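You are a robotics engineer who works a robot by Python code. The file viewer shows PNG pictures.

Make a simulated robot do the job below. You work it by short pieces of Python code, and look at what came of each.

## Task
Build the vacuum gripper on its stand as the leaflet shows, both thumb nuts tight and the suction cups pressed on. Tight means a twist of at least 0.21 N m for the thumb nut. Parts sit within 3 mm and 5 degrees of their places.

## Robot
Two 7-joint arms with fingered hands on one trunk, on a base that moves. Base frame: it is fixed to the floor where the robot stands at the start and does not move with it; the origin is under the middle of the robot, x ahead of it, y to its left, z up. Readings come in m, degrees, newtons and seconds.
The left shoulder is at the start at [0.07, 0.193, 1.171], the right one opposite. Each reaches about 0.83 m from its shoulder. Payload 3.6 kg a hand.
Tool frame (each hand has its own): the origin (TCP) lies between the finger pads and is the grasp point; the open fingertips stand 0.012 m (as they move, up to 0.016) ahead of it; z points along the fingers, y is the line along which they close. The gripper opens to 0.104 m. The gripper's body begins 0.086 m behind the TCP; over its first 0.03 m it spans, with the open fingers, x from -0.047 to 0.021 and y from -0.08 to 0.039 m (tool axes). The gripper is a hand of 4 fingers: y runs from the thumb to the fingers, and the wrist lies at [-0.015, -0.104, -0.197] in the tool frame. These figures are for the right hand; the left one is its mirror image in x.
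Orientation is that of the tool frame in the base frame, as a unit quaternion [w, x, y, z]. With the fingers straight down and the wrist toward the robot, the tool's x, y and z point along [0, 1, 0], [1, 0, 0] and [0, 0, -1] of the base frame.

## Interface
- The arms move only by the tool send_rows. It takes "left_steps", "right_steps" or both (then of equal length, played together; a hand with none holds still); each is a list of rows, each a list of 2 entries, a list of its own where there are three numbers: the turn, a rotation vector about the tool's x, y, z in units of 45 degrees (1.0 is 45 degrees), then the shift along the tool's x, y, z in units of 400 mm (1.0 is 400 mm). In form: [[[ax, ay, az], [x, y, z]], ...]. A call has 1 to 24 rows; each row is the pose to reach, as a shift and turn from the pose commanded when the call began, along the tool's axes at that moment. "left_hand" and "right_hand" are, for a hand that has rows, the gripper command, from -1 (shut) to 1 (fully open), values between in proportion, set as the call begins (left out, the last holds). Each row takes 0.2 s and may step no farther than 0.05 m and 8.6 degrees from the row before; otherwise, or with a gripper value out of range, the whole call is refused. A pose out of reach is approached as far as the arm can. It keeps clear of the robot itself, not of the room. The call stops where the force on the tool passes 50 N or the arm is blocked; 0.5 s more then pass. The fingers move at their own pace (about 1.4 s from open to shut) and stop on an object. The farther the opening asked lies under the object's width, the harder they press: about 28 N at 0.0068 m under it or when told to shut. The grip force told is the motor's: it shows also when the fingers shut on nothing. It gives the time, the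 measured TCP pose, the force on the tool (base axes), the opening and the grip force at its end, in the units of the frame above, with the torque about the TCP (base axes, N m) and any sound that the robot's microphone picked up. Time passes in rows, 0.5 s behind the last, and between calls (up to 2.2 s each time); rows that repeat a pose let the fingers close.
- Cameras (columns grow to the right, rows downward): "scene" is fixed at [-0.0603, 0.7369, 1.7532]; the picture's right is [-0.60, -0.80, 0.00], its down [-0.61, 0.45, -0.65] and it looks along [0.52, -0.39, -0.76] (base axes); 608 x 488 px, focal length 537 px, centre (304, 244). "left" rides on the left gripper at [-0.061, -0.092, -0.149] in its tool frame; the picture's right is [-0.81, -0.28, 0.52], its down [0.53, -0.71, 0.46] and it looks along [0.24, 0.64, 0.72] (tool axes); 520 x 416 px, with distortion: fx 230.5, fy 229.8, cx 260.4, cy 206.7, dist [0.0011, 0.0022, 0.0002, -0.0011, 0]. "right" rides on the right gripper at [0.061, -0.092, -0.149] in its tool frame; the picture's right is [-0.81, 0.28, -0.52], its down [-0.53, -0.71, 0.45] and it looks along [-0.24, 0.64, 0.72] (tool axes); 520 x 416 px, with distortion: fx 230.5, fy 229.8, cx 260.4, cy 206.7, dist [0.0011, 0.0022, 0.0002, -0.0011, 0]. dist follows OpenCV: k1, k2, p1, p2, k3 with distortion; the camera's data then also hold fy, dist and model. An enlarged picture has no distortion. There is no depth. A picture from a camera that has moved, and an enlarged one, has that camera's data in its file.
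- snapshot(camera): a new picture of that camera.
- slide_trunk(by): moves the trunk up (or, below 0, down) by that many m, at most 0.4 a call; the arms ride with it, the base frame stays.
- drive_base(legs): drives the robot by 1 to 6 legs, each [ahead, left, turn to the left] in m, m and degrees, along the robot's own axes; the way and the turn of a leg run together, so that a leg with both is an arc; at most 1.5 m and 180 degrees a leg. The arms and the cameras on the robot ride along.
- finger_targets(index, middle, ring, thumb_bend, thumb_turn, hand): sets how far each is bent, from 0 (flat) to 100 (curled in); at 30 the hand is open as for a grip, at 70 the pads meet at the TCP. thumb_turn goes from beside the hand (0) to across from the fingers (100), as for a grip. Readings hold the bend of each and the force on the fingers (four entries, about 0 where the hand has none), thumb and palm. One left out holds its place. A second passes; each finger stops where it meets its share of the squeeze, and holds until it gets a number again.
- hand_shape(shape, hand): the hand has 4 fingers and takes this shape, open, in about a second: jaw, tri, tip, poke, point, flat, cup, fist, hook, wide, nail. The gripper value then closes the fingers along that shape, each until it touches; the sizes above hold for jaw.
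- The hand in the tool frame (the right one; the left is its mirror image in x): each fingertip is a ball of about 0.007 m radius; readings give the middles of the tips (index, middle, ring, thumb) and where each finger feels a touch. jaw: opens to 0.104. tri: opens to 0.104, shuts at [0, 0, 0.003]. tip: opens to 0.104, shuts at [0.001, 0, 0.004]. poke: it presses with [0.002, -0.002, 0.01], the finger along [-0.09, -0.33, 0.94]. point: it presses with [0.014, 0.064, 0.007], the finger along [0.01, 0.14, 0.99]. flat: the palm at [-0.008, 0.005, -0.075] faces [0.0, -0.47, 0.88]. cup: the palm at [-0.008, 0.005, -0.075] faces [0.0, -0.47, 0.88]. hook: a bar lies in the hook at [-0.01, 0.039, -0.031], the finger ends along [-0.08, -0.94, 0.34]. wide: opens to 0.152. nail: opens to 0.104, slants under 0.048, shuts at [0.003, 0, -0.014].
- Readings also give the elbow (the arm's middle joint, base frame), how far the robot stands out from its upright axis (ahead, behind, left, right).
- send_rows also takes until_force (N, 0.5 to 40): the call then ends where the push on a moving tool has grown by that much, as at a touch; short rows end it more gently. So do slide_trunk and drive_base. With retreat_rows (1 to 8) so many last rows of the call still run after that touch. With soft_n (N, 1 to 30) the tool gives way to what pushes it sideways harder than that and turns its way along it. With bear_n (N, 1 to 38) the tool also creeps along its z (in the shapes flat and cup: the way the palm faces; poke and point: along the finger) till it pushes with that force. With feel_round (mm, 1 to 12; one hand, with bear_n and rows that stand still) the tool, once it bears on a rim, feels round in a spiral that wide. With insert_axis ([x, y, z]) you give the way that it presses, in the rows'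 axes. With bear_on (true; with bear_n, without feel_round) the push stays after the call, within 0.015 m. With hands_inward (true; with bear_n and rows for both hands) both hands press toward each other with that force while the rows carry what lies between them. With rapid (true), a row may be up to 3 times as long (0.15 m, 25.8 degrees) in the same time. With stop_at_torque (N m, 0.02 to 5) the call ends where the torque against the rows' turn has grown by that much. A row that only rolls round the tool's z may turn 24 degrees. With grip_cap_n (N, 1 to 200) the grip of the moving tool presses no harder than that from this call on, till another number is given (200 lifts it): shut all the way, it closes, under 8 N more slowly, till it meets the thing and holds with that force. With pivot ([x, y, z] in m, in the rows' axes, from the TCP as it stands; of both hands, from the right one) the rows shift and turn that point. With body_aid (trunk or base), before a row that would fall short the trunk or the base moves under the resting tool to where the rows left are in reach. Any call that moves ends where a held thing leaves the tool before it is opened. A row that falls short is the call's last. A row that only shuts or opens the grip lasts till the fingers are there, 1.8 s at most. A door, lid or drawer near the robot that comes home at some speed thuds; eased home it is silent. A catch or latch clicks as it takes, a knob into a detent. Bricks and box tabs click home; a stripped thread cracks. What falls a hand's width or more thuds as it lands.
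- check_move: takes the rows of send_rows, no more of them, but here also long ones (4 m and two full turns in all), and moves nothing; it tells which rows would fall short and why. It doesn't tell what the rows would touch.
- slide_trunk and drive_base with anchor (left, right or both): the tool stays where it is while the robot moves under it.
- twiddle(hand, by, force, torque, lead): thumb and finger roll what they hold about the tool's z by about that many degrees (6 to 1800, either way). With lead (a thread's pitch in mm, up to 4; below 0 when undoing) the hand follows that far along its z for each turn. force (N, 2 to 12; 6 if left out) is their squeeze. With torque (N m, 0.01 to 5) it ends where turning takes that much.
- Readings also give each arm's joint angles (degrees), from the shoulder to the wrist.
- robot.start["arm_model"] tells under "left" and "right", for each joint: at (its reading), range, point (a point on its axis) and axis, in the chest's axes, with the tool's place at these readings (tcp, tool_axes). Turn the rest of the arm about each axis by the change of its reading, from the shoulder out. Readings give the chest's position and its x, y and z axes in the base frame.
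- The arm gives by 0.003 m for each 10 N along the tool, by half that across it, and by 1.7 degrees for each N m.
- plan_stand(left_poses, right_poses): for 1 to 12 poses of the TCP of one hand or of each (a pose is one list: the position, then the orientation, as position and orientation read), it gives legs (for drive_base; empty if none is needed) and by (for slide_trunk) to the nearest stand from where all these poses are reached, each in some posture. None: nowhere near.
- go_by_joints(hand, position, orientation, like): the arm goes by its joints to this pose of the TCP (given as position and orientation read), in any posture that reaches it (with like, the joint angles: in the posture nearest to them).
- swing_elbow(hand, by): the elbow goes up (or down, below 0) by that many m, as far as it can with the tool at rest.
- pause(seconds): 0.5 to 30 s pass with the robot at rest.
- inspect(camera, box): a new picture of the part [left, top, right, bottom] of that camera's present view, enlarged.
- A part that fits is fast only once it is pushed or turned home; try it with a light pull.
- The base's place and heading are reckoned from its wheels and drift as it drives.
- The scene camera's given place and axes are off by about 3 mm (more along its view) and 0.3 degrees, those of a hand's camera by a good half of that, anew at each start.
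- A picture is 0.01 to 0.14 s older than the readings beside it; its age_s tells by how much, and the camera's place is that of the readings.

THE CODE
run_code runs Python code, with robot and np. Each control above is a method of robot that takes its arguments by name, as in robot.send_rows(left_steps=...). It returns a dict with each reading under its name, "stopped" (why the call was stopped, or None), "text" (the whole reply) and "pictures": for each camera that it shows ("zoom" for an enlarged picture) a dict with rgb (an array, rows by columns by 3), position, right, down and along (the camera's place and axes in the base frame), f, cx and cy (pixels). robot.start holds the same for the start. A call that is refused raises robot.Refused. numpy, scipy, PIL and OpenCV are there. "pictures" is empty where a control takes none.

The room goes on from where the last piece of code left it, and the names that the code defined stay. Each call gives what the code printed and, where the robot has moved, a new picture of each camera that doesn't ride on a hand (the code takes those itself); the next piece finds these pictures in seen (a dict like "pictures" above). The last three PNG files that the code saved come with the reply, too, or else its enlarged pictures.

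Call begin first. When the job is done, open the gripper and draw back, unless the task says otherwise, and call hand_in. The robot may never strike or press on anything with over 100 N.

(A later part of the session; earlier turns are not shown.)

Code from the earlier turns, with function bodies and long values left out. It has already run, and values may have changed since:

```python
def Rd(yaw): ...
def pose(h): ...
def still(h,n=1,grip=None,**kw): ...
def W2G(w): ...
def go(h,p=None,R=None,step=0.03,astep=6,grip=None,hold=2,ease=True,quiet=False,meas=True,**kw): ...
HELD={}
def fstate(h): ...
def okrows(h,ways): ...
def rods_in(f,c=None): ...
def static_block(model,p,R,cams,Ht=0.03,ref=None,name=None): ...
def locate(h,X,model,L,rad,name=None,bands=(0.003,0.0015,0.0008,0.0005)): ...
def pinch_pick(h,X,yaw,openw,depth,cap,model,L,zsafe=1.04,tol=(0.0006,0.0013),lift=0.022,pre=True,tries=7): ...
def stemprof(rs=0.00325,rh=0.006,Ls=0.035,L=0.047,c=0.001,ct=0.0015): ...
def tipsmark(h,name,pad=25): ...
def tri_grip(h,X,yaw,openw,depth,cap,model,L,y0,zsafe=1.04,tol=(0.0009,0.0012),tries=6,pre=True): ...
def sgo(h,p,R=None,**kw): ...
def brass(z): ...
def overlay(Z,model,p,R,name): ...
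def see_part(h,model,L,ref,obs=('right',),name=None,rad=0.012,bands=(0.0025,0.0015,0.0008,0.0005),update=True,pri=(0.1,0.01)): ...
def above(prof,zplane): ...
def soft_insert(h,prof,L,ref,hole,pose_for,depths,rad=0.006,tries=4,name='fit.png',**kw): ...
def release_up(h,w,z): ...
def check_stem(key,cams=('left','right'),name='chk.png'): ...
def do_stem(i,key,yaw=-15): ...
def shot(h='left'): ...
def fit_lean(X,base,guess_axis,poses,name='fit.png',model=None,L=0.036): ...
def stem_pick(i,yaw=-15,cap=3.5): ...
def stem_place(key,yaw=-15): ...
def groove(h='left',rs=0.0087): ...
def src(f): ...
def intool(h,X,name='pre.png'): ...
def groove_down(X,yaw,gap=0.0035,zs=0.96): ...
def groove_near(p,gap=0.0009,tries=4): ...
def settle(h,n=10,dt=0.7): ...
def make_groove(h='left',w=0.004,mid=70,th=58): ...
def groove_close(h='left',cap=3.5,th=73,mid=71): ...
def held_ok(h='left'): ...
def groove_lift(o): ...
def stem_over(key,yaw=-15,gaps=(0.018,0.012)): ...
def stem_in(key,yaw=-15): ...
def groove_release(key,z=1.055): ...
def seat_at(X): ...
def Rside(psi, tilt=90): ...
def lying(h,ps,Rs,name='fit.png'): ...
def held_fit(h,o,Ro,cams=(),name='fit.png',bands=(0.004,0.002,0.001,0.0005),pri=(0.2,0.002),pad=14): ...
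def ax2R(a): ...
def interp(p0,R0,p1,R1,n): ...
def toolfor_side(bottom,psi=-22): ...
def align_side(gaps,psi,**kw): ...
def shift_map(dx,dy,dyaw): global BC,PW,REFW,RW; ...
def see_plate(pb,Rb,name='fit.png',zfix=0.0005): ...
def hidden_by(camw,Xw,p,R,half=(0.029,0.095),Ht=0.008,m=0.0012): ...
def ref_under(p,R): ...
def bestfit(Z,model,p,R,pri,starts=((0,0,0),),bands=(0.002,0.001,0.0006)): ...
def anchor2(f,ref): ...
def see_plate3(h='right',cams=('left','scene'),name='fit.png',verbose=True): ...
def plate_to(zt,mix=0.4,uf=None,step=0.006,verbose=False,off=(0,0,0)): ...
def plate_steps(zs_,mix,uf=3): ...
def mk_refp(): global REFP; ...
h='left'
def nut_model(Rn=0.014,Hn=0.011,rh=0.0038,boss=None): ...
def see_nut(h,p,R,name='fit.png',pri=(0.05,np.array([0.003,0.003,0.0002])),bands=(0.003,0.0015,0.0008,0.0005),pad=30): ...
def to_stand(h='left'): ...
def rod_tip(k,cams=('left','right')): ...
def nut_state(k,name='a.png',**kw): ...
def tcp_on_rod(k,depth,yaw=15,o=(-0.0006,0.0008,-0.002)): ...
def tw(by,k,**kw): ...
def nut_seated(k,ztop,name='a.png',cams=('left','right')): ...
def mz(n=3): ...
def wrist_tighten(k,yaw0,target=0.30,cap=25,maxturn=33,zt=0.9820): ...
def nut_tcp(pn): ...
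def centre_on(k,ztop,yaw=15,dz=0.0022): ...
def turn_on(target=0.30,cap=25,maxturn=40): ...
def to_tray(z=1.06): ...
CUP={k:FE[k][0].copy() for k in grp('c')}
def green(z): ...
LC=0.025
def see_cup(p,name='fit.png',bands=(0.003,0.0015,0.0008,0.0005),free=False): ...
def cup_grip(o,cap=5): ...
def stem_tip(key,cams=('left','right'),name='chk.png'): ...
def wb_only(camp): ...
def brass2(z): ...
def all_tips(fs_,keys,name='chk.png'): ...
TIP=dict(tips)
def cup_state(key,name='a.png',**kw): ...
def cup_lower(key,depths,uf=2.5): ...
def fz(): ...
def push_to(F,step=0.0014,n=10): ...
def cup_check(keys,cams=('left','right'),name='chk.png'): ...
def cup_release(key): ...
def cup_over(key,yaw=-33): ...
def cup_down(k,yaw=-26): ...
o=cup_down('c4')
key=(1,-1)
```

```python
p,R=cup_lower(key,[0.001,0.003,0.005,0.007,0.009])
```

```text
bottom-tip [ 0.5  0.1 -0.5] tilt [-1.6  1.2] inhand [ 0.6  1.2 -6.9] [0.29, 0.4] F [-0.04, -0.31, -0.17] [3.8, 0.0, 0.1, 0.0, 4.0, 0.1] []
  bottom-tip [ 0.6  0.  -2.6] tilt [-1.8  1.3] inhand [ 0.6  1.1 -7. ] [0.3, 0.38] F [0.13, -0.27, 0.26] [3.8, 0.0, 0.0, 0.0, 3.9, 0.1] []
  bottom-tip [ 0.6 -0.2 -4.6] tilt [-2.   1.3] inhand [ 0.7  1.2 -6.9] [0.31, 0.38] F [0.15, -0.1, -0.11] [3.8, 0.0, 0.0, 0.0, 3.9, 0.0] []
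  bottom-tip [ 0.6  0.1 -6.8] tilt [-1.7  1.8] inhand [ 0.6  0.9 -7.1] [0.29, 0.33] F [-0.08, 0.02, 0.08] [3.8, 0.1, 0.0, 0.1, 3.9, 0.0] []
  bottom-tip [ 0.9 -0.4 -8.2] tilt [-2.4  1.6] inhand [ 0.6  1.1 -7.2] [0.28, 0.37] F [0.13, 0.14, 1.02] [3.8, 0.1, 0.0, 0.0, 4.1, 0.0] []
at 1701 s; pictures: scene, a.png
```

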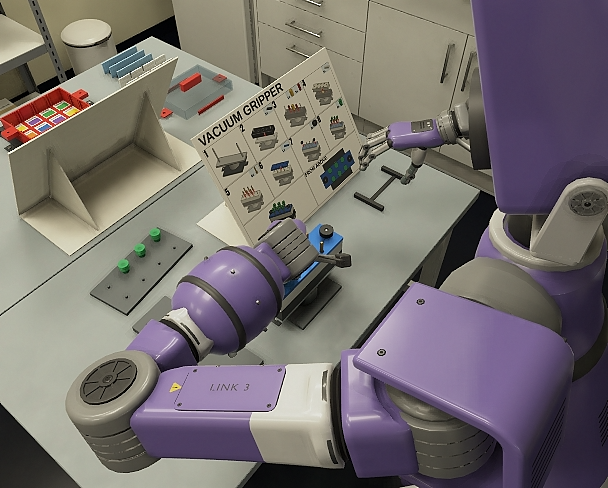

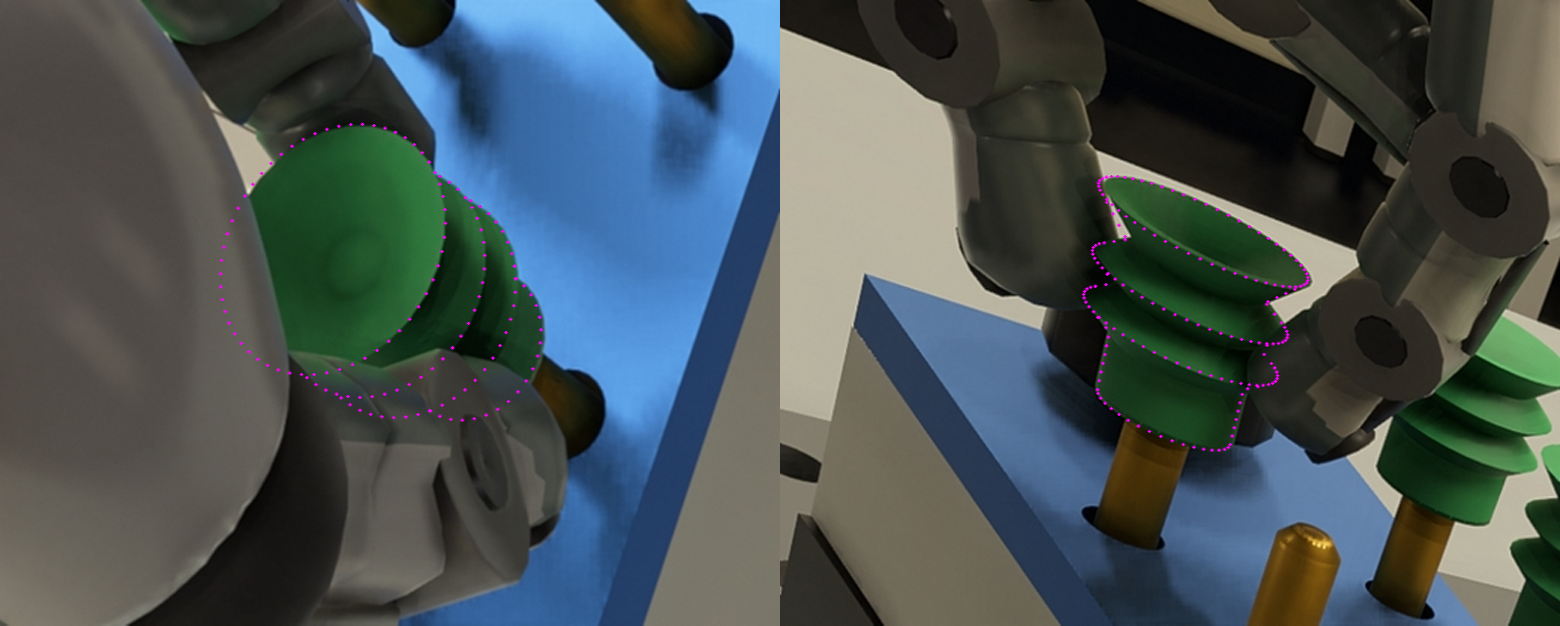

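```python
def cup_press(key):
    still(h,3,-1,grip_cap_n=15);settle(h);fstate(h)
    f=push_to(14);cup_state(key)
    if f[2]<12: print('PRESS NOT REACHED');return False
    f=push_to(-2.5);p,R,_,_=cup_state(key)
    if f[2]>-2.5 or (p-LC*R[:,2]-TIP[key])[2]>-0.0068: print('NOT HOLDING?');return False
    push_to(9);push_to(2);cup_release(key);return True
print(cup_press(key))
```

```text
w 0.0159 gf 15.3 [14.1, 0.1, 0.0, 0.0, 14.4, 0.0] [[-0.0019, 0.0142, 0.0042], [0.0095, -0.0021, -0.0579], [0.0244, -0.0035, -0.0657], [-0.0004, -0.015, 0.003]] F [0.11, 0.28, 0.69] []
   push 14 -> [-1.83, 1.83, 16.25] [15.5, 0.0, 0.0, 0.1, 18.4, 0.1] None []
  bottom-tip [ 0.7 -0.9 -8.6] tilt [-0.8 -0.2] inhand [ 0.5  2.2 -9. ] [0.26, 0.35] F [-1.83, 1.83, 16.25] [15.5, 0.0, 0.0, 0.1, 18.4, 0.1] []
   push -2.5 -> [-1.51, 0.21, -4.86] [13.2, 0.0, 0.0, 0.1, 14.7, 0.0] None []
  bottom-tip [ 1.   0.2 -7.6] tilt [0.  0.5] inhand [ 0.9  1.6 -7.3] [0.32, 0.37] F [-1.51, 0.21, -4.86] [13.2, 0.0, 0.0, 0.1, 14.7, 0.0] []
   push 9 -> [-1.48, 1.58, 10.12] [15.3, 0.0, 0.1, 0.0, 17.3, 0.0] None []
   push 2 -> [-0.35, 0.36, 0.2] [14.8, 0.1, 0.1, 0.1, 15.4, 0.0] None []
  w 0.0286 gf 0.1 [0.0, 0.0, 0.0, 0.0, 0.1, 0.0] [[0.0001, 0.0221, 0.0044], [0.009, -0.0044, -0.0469], [0.0249, -0.0066, -0.056], [0.0005, -0.0217, 0.0031]] F [-0.31, -0.4, 0.02] []
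 cup (1, -1) bottom-tip [ 0.4  0.1 -8.1] tilt [-0.3  0.3] [0.28, 0.45]
True
at 1741 s; pictures: scene, a.png, chk.png
```

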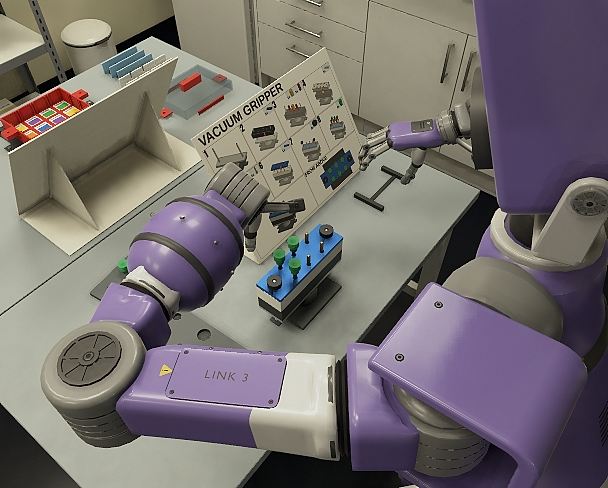

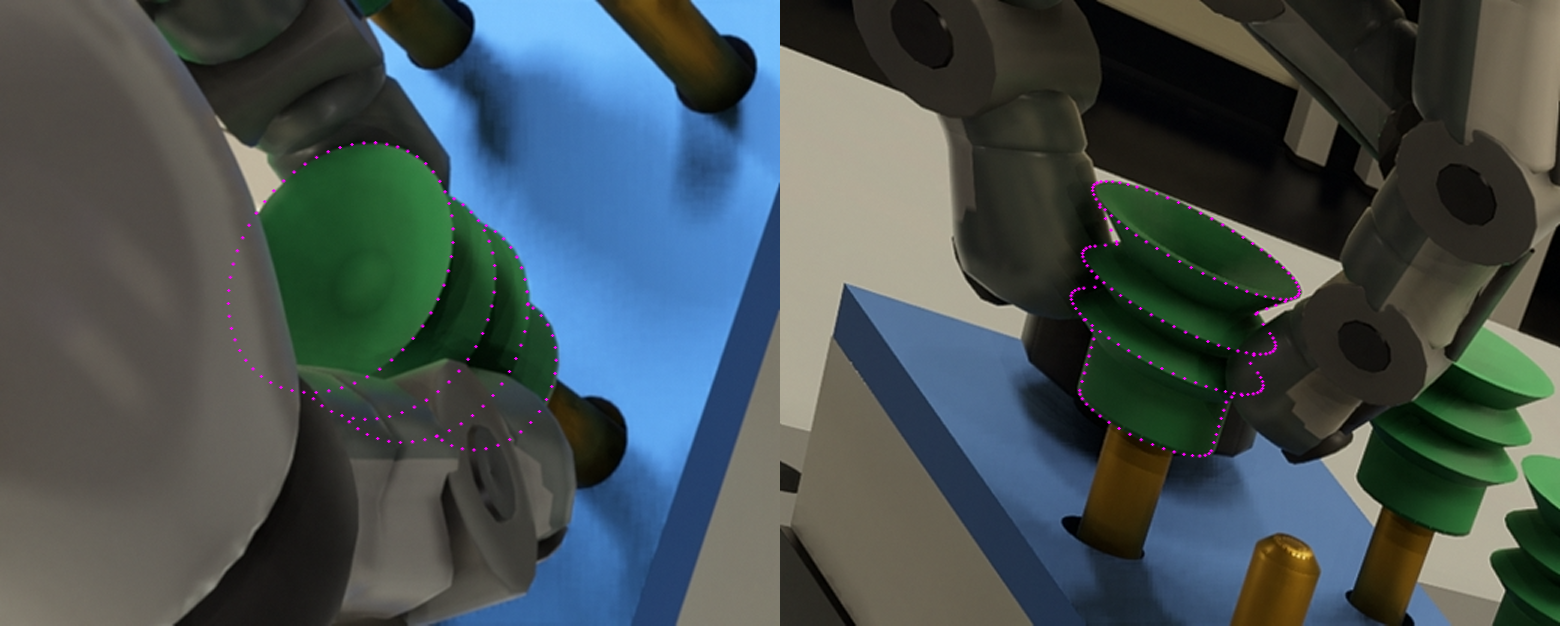

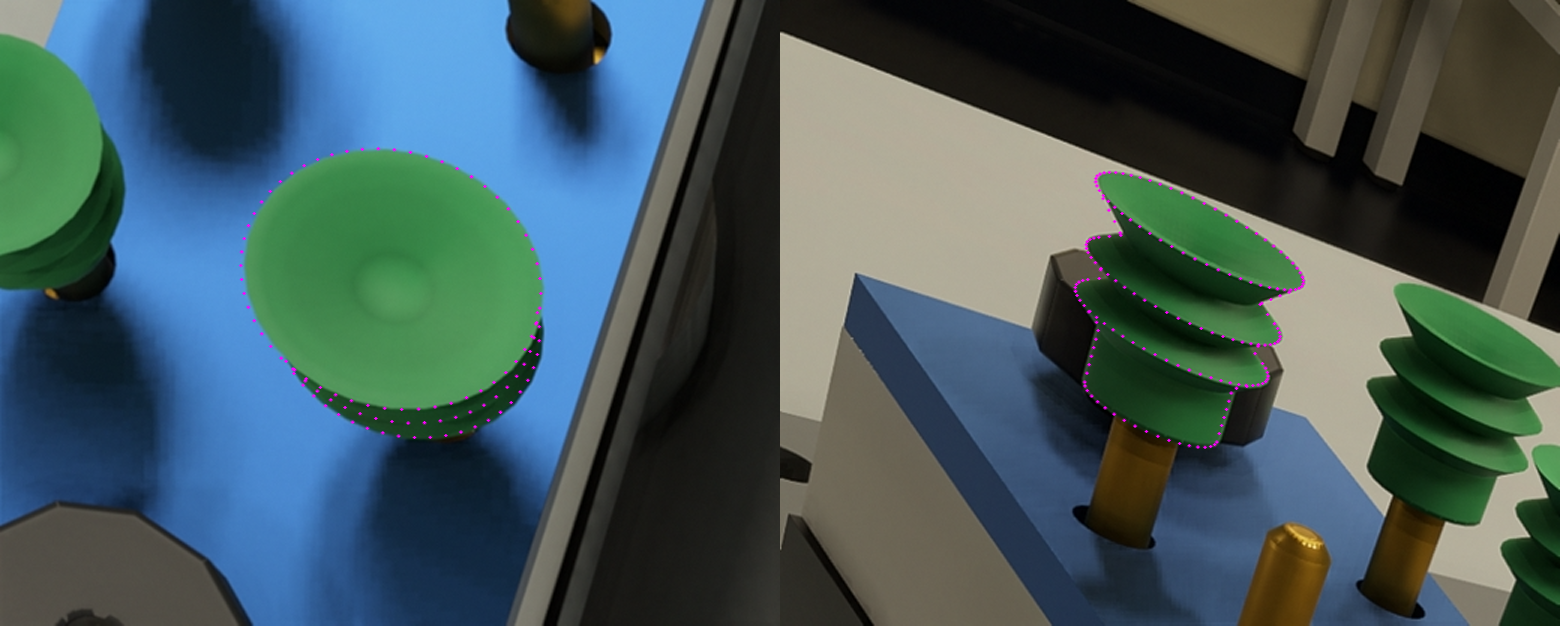

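```python
to_tray()
o=cup_down('c2');print(o)
```

```text
None [0.1082, 0.3403, 1.1919] [0.5618, 0.5987, 0.9741] [0.4906, 0.1102, 0.9143] [86.0, 44.5, -49.7, 103.6, 66.9, -74.5, 7.9]
[108.4, 51.3, -81.2, 103.3, 77.2, -57.5, 13.8]
  cup [0.7133 0.6152 0.8825] tilt [0. 0.] in tool [ 0.9 -0.8 22.1] 0.46
  cup [0.7123 0.613  0.8825] tilt [0. 0.] in tool [ 0.3  0.2 -7.7] 0.42
  w 0.0306 gf 0.0 [0.0, 0.0, 0.0, 0.0, 0.0, 0.1] [[0.0005, 0.0232, 0.0038], [0.009, -0.0044, -0.0469], [0.0249, -0.0066, -0.056], [-0.0001, -0.0232, 0.0031]] F [0.22, -0.21, -0.05] []
[ 0.0003  0.0002 -0.0077]
at 1752 s; pictures: scene, fit.png
```

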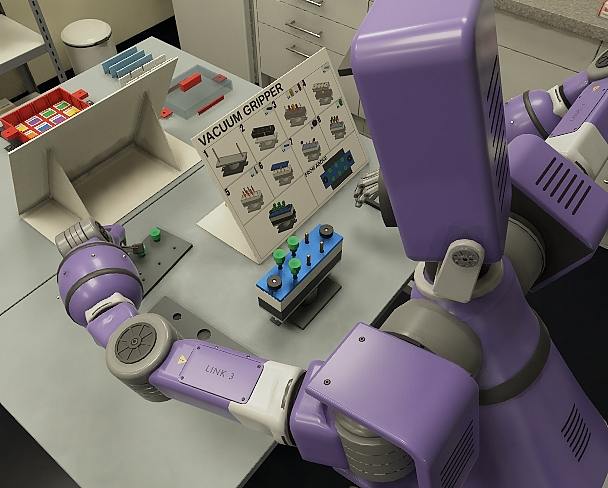

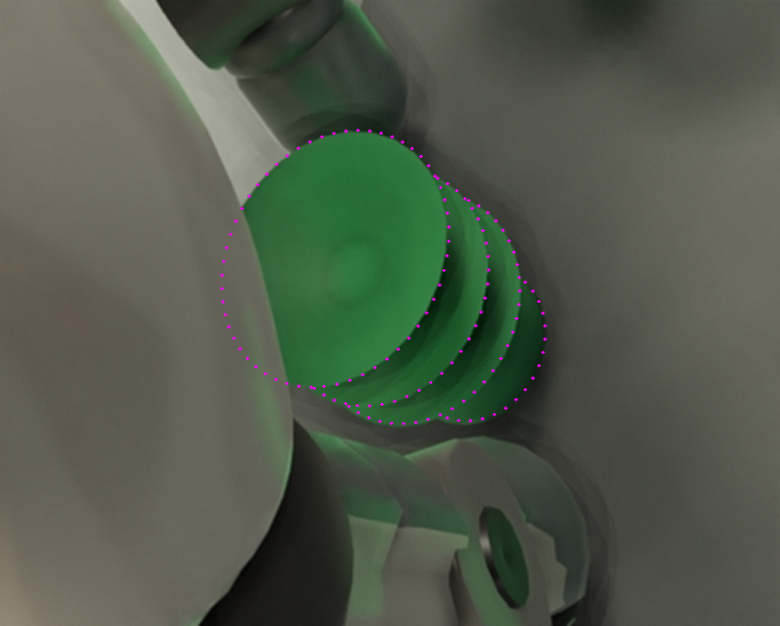

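```python
key=(-1,1)
if cup_grip(o): p,R=cup_over(key)
```

```text
w 0.0152 gf 5.4 [5.1, 0.1, 0.0, 0.1, 5.3, 0.0] [[0.0, 0.0138, 0.004], [0.0073, -0.0025, -0.0568], [0.0247, -0.0056, -0.0629], [0.0005, -0.0175, 0.0031]] F [-0.04, 0.22, -0.07] []
  touch [[0.0007, 0.0095, 0.0042], None, None, [-0.0015, -0.0125, 0.003]]
  w 0.0152 gf 5.3 [5.2, 0.0, 0.1, 0.1, 5.2, 0.1] [[0.0, 0.0138, 0.004], [0.0073, -0.0025, -0.0568], [0.0247, -0.0056, -0.0629], [0.0005, -0.0175, 0.0031]] F [-0.17, 0.44, 0.12] []
  held [ 0.2 -0.8 -7.6] tilt [-0.5  0.7] 0.41
None [0.0579, 0.327, 1.3031] [0.5597, 0.5803, 1.0686] [0.4917, 0.1092, 1.0182] [5.2, 0.0, 0.1, 0.1, 5.1, 0.0] [74.4, 38.6, -56.5, 90.1, 69.1, -68.3, -0.2]
[95.4, 43.6, -88.4, 90.1, 83.2, -51.0, 4.9]
  gap 22: bottom-hole [-1.6  0.  23.2] tilt [-0.3 -0.7] score [0.33, 0.31] inhand [ 0.2 -0.3 -7.6]
  gap 10: bottom-hole [-0.7 -0.3 10.1] tilt [-0.1  0.3] score [0.28, 0.36] inhand [ 0.1 -0.6 -8. ]
  gap 5: bottom-hole [-0.5 -0.7  4.1] tilt [0.5 0.2] score [0.24, 0.36] inhand [ 0.1 -0.6 -7.8]
  gap 3: bottom-hole [-0.2 -0.4  3. ] tilt [ 0.1 -0.1] score [0.26, 0.39] inhand [ 0.1 -0.6 -7.9]
  gap 2: bottom-hole [0.4 0.3 2. ] tilt [-0.2 -0.1] score [0.26, 0.34] inhand [ 0.  -0.7 -8.1]
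at 1773 s; pictures: scene, fit.png, a.png
```

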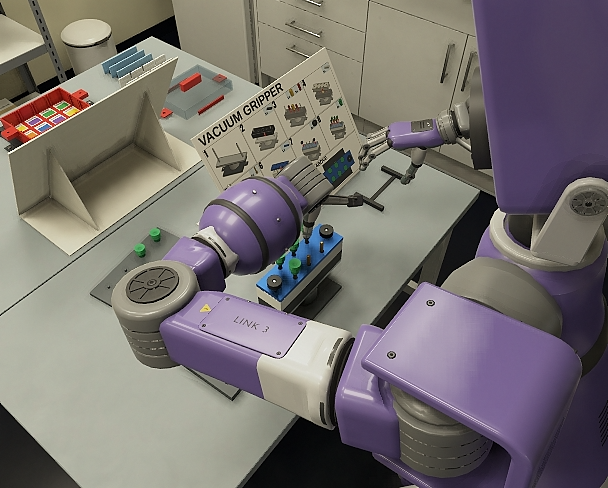

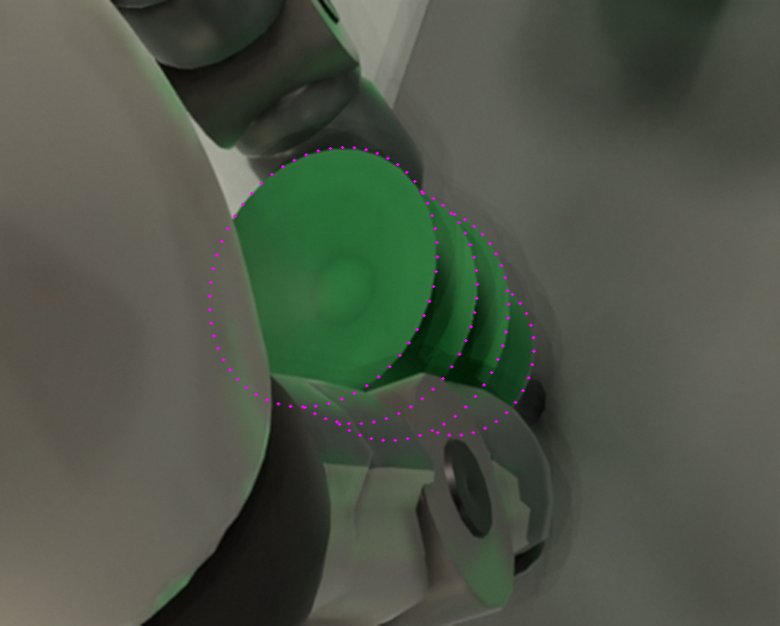

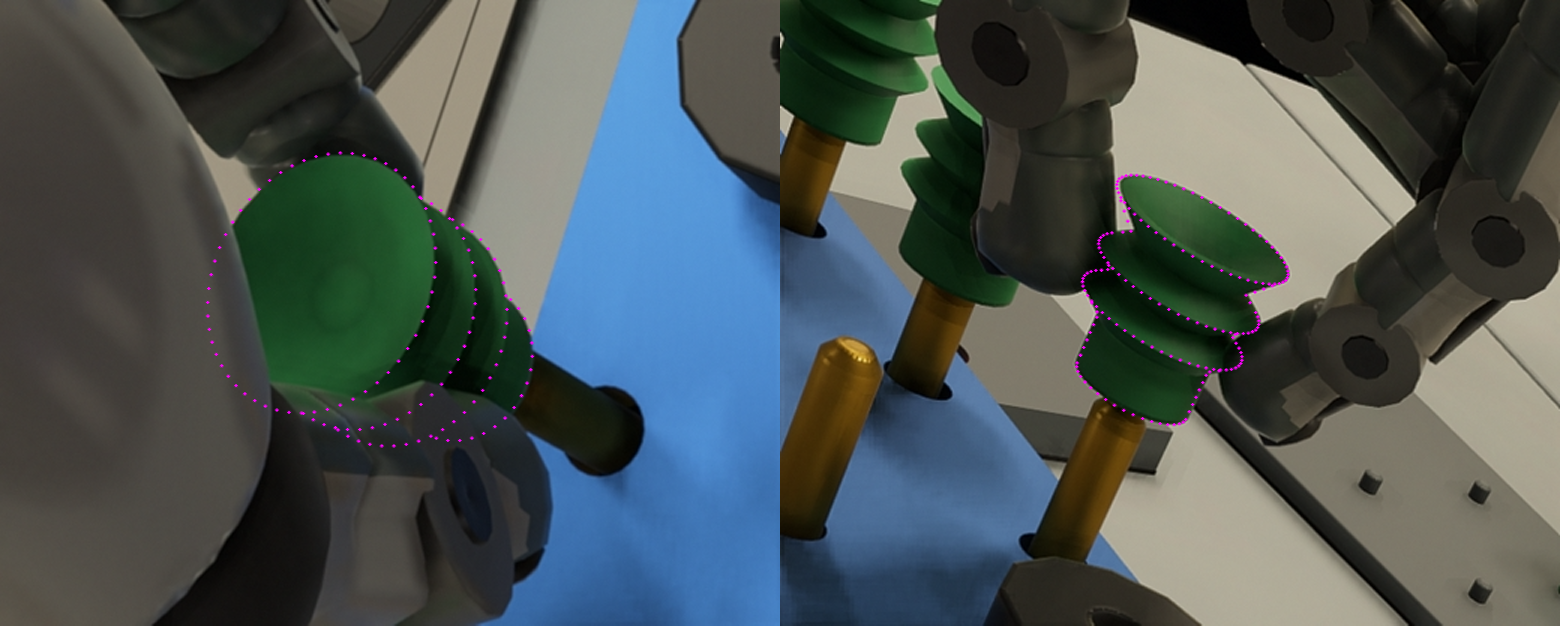

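```python
p,R=cup_lower(key,[0.001,0.003,0.005,0.007,0.009])
```

```text
bottom-tip [ 0.8  0.1 -0.2] tilt [ 0.3 -0. ] inhand [ 0.1 -0.7 -8. ] [0.27, 0.39] F [0.08, -0.44, 0.19] [5.0, 0.0, 0.0, 0.0, 5.0, 0.2] []
  bottom-tip [ 0.8  0.2 -2.4] tilt [ 0.2 -0.1] inhand [ 0.  -0.7 -8.1] [0.23, 0.38] F [-0.07, -0.32, -0.24] [5.0, 0.1, 0.0, 0.0, 5.0, 0.1] []
  bottom-tip [ 1.2 -0.1 -3.7] tilt [0.1 0.2] inhand [ 0.1 -0.7 -8.2] [0.29, 0.39] F [-0.09, 0.33, 0.02] [5.0, 0.0, 0.0, 0.0, 5.1, 0.0] []
  bottom-tip [ 1.1 -0.1 -5.7] tilt [0.4 0.2] inhand [ 0.2 -0.6 -8. ] [0.29, 0.41] F [0.11, -0.19, 0.01] [5.0, 0.0, 0.0, 0.0, 5.1, 0.0] []
  bottom-tip [ 0.8  0.  -7.9] tilt [0.4 0.5] inhand [ 0.2 -0.6 -8.1] [0.27, 0.42] F [-0.35, -0.12, 0.39] [5.0, 0.0, 0.1, 0.1, 5.1, 0.1] []
at 1779 s; pictures: scene, a.png
```

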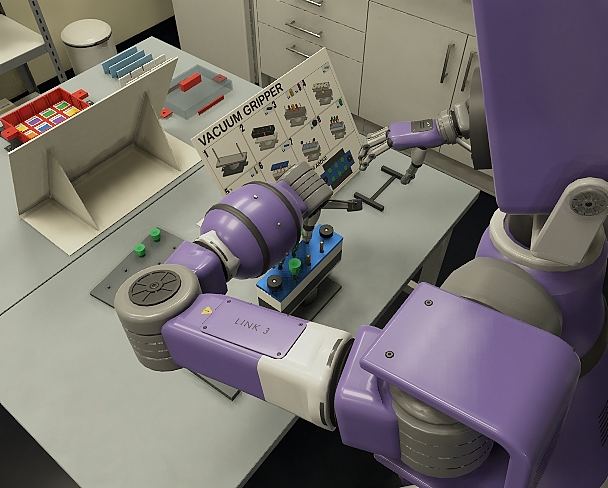

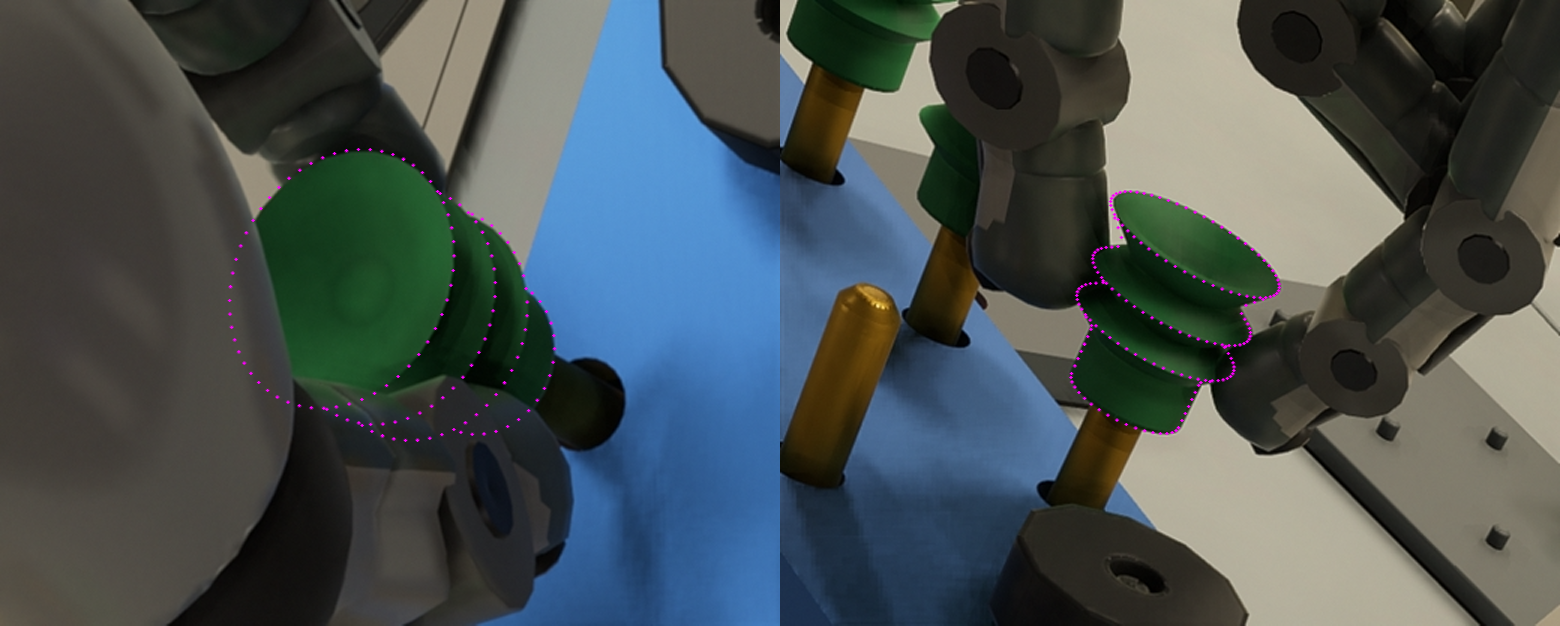

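```python
print(cup_press(key))
```

```text
w 0.0125 gf 14.9 [14.2, 0.0, 0.1, 0.0, 14.3, 0.1] [[-0.0021, 0.0136, 0.0048], [0.0081, -0.0023, -0.058], [0.0246, -0.0044, -0.0661], [0.0004, -0.0152, 0.0018]] F [-0.34, -0.19, 0.74] []
   push 14 -> [-0.1, 1.09, 14.6] [15.8, 0.1, 0.1, 0.1, 16.7, 0.0] None []
  bottom-tip [-0.6 -1.7 -8. ] tilt [ 0.3 -1.7] inhand [-2.6 -0.8 -9.9] [0.23, 0.35] F [-0.1, 1.09, 14.6] [15.8, 0.1, 0.1, 0.1, 16.7, 0.0] []
   push -2.5 -> [-0.86, -1.26, -5.09] [14.2, 0.0, 0.0, 0.0, 13.9, 0.1] None []
  bottom-tip [-1.2 -3.7 -5.6] tilt [2.2 2.1] inhand [ -2.2  -0.2 -11.1] [0.06, 0.21] F [-0.86, -1.26, -5.09] [14.2, 0.0, 0.0, 0.0, 13.9, 0.1] []
NOT HOLDING?
False
at 1797 s; pictures: scene, a.png
```

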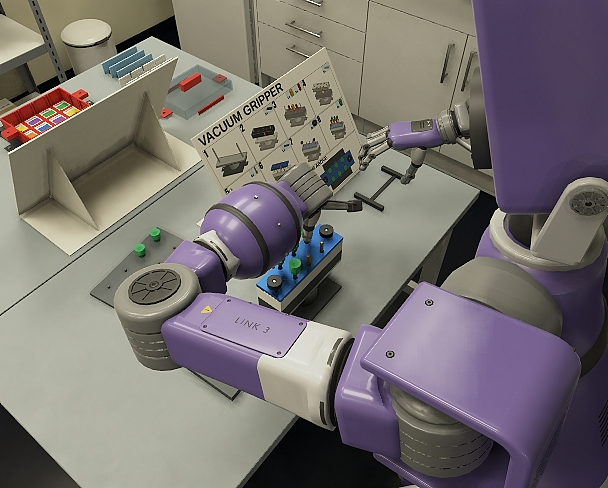

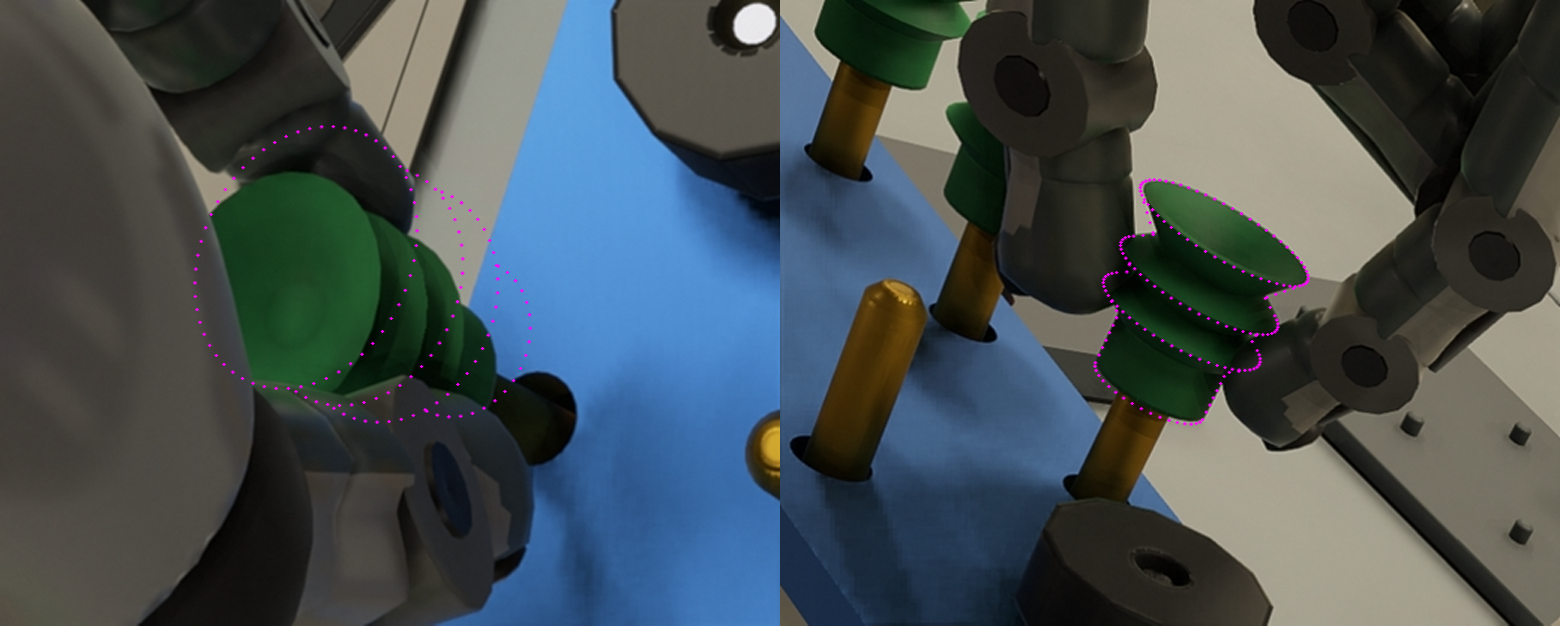

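```python
pt,Rt_=pose(h);HELD[h]=(np.array([-0.0003,-0.0007,-0.0075]),Rt_.T@np.eye(3))
p,R,_,_=cup_state(key)
push_to(11);push_to(2);cup_release(key)
```

```text
bottom-tip [ 2.   3.  -6.7] tilt [ -8.7 -11.7] inhand [-2.5 -1.9 -9.1] [0.06, 0.16] F [-0.86, -1.26, -5.09] [14.2, 0.0, 0.0, 0.0, 13.9, 0.1] []
   push 11 -> [-0.68, -0.23, 12.2] [15.5, 0.0, 0.0, 0.0, 16.0, 0.0] None []
   push 2 -> [-0.32, -0.35, 0.21] [6.9, 0.0, 0.0, 0.0, 6.5, 0.0] None []
  w 0.0289 gf 0.0 [0.1, 0.0, 0.0, 0.0, 0.0, 0.0] [[-0.0001, 0.0201, 0.0037], [0.0088, -0.0034, -0.0474], [0.0241, -0.0069, -0.0561], [0.0003, -0.0215, 0.0029]] F [0.25, -0.06, 0.23] []
 cup (-1, 1) bottom-tip [-0.3  0.4 -7.9] tilt [-0.5  0.3] [0.52, 0.48]
at 1818 s; pictures: scene, a.png, chk.png
```

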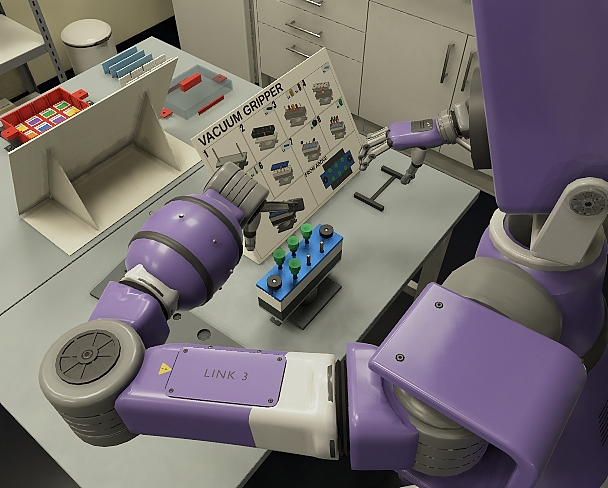

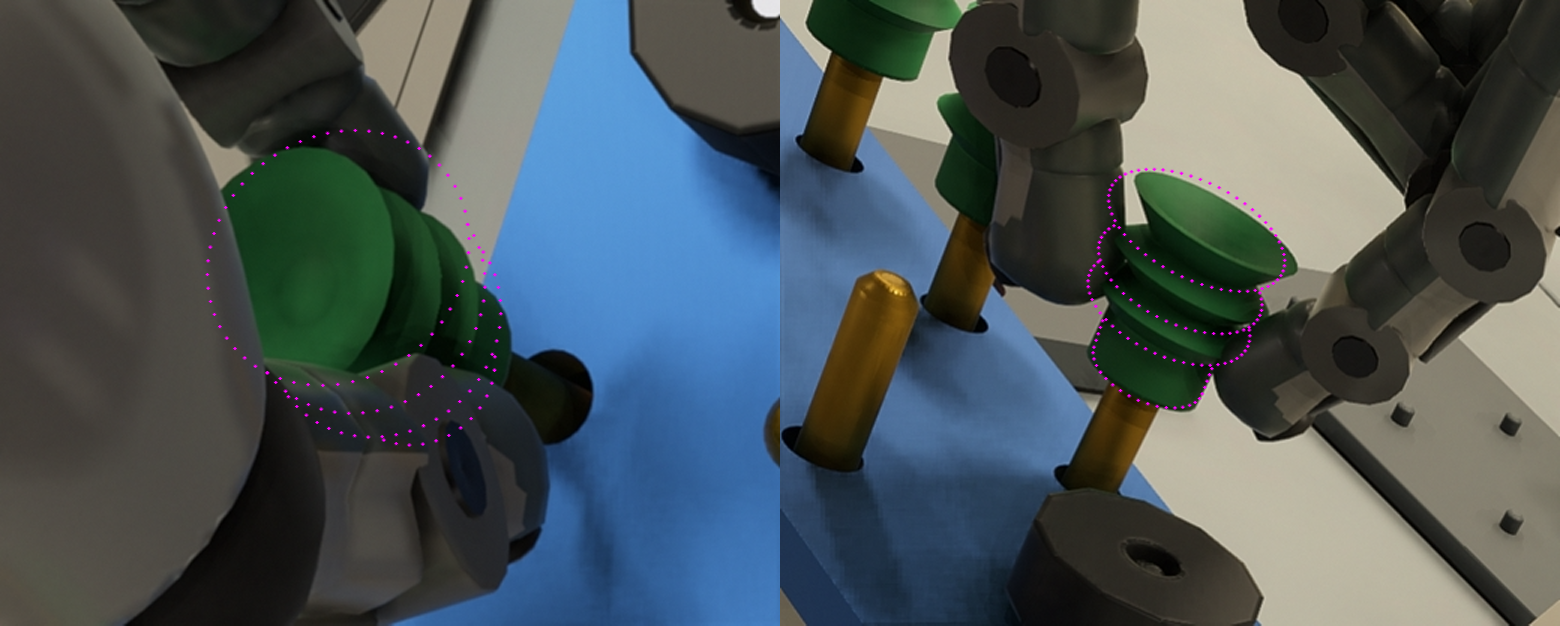

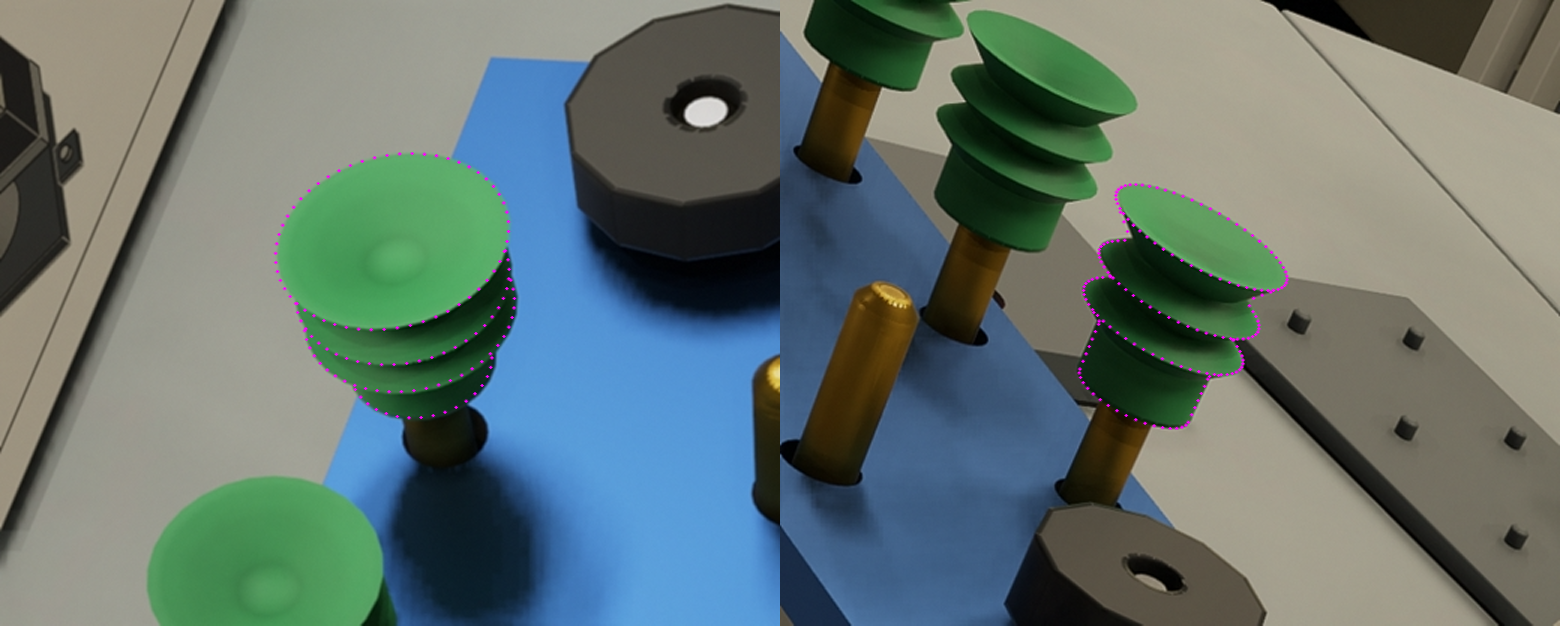

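```python
to_tray()
o=cup_down('c1');print(o)
```

```text
None [0.1065, 0.3393, 1.1941] [0.5626, 0.5995, 0.9744] [0.491, 0.1103, 0.9156] [86.0, 44.4, -50.0, 102.9, 67.2, -74.2, 7.2]
[108.4, 51.4, -81.0, 103.1, 77.6, -57.5, 13.2]
  cup [0.7316 0.5665 0.8825] tilt [0. 0.] in tool [ 0.6  0.4 23.1] 0.41
  cup [0.7319 0.5673 0.8825] tilt [0. 0.] in tool [ 1.9 -0.1 -8.7] 0.4
  cup [0.7327 0.568  0.8825] tilt [0. 0.] in tool [ 0.6 -0.7 -7.1] 0.46
  w 0.0307 gf 0.0 [0.0, 0.1, 0.1, 0.1, 0.0, 0.0] [[-0.0006, 0.022, 0.0038], [0.0088, -0.0034, -0.0474], [0.0241, -0.0069, -0.0561], [0.0003, -0.023, 0.0028]] F [-0.22, -0.2, -0.01] []
[ 0.0006 -0.0007 -0.0071]
at 1830 s; pictures: scene, fit.png
```

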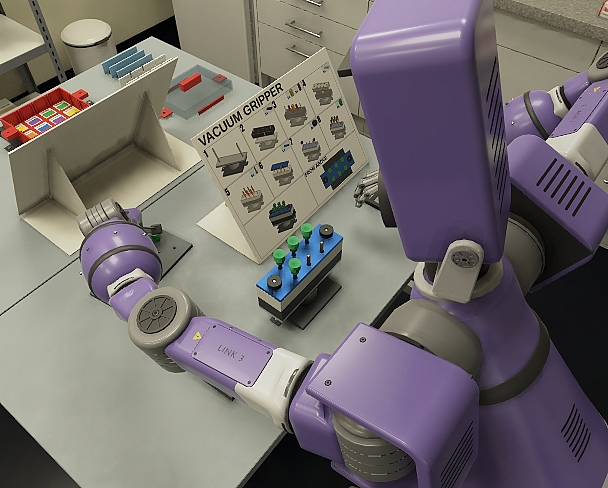

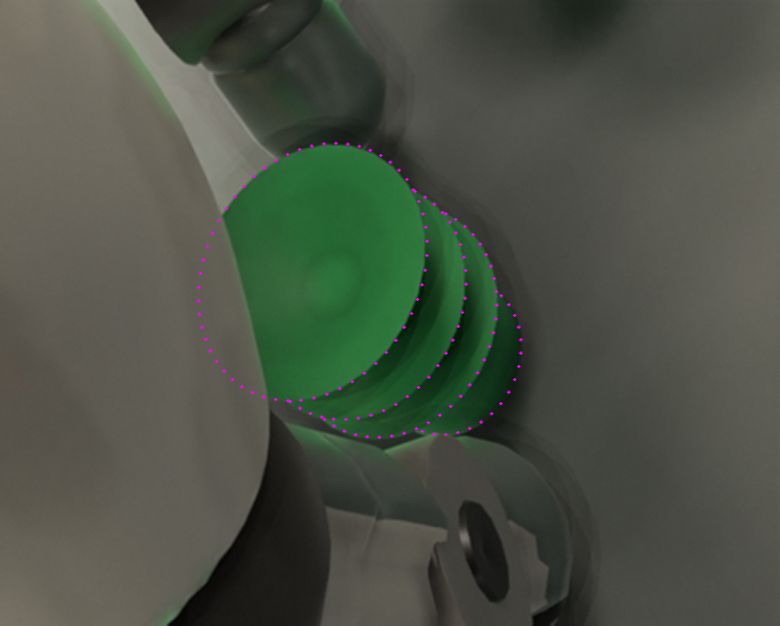

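```python
key=(0,-1)
if cup_grip(o): p,R=cup_over(key)
```

```text
w 0.0169 gf 4.5 [4.6, 0.0, 0.0, 0.0, 5.1, 0.1] [[0.0, 0.016, 0.0037], [0.0076, -0.0027, -0.057], [0.0252, -0.0051, -0.0638], [0.0003, -0.0164, 0.003]] F [-0.65, -0.56, 0.22] []
  touch [[0.0001, 0.0114, 0.0028], None, None, [0.0002, -0.0102, 0.0043]]
  w 0.0168 gf 4.5 [4.8, 0.0, 0.0, 0.0, 4.9, 0.0] [[0.0, 0.016, 0.0037], [0.0076, -0.0027, -0.057], [0.0252, -0.0051, -0.0638], [0.0001, -0.015, 0.0028]] F [0.05, -0.24, 0.24] []
  held [ 0.9  2.1 -7.9] tilt [ 3.  -1.8] 0.39
None [0.0574, 0.3269, 1.3034] [0.5589, 0.5791, 1.0676] [0.4904, 0.1102, 1.0174] [4.9, 0.0, 0.1, 0.0, 4.8, 0.1] [74.1, 38.5, -56.5, 89.8, 69.4, -68.2, -0.7]
[95.5, 43.6, -88.6, 89.9, 83.7, -50.8, 4.4]
  gap 22: bottom-hole [-1.1  1.  22.7] tilt [-1.3 -0.1] score [0.3, 0.27] inhand [ 1.2  2.7 -7.4]
  gap 10: bottom-hole [-0.9 -0.4  9.7] tilt [-0.5 -0.2] score [0.27, 0.35] inhand [ 1.2  2.8 -7.5]
  gap 5: bottom-hole [-0.  -1.   5.5] tilt [-0.6  0.1] score [0.29, 0.31] inhand [ 1.2  2.8 -7.3]
  gap 3: bottom-hole [-0.1 -0.6  3.1] tilt [-0.4 -0.1] score [0.25, 0.3] inhand [ 1.2  2.7 -7.5]
  gap 2: bottom-hole [0.4 0.2 2.2] tilt [-0.2 -0.3] score [0.27, 0.3] inhand [ 1.1  2.7 -7.5]
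at 1851 s; pictures: scene, fit.png, a.png
```

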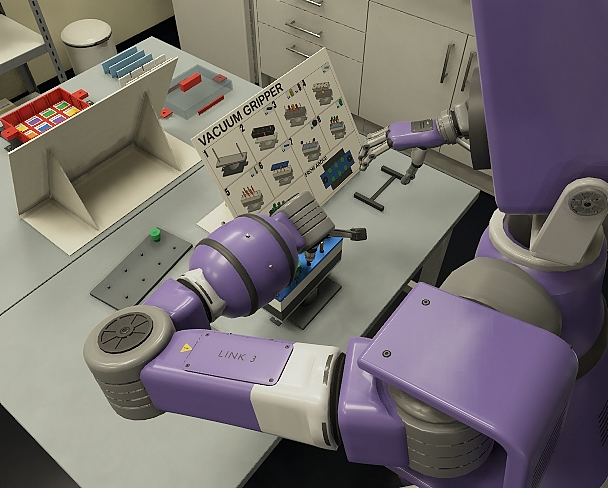

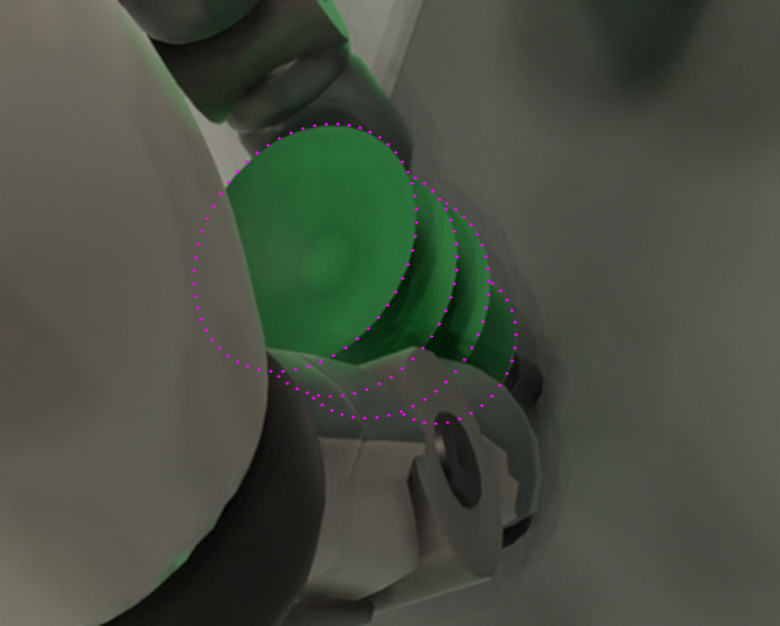

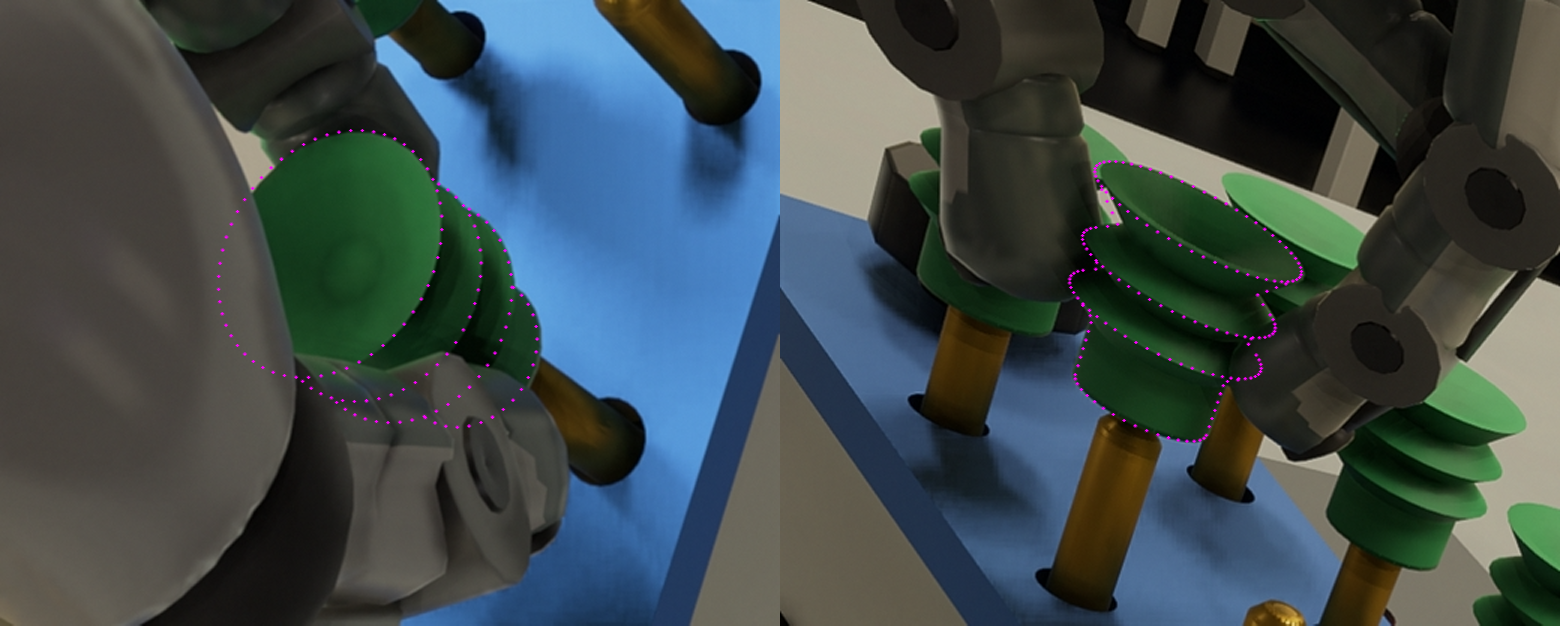

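```python
p,R=cup_lower(key,[0.001,0.003,0.005,0.007,0.009])
```

```text
bottom-tip [ 0.5  0.5 -0.4] tilt [ 0.1 -0.4] inhand [ 1.1  2.7 -7.4] [0.3, 0.3] F [-0.04, 0.19, 0.01] [4.7, 0.1, 0.1, 0.0, 4.6, 0.0] []
  bottom-tip [-0.3  0.9 -2.1] tilt [ 0.3 -0.3] inhand [ 1.1  2.5 -7.6] [0.3, 0.33] F [0.3, -0.7, 0.13] [4.6, 0.0, 0.0, 0.0, 4.7, 0.0] []
  bottom-tip [-0.2  1.1 -4.4] tilt [ 0.6 -0.3] inhand [ 1.1  2.6 -7.6] [0.31, 0.37] F [-0.09, -0.22, -0.18] [4.7, 0.1, 0.0, 0.1, 4.7, 0.0] []
  bottom-tip [-0.3  0.6 -6.2] tilt [-0.1 -0.4] inhand [ 1.1  2.5 -7.7] [0.29, 0.32] F [0.5, -0.16, -0.49] [4.7, 0.1, 0.0, 0.0, 4.7, 0.0] []
  bottom-tip [-0.2  0.8 -8.1] tilt [ 0.1 -0.2] inhand [ 1.   2.5 -7.8] [0.3, 0.32] F [0.04, 0.15, 0.9] [4.9, 0.0, 0.1, 0.0, 4.8, 0.0] []
at 1857 s; pictures: scene, a.png
```

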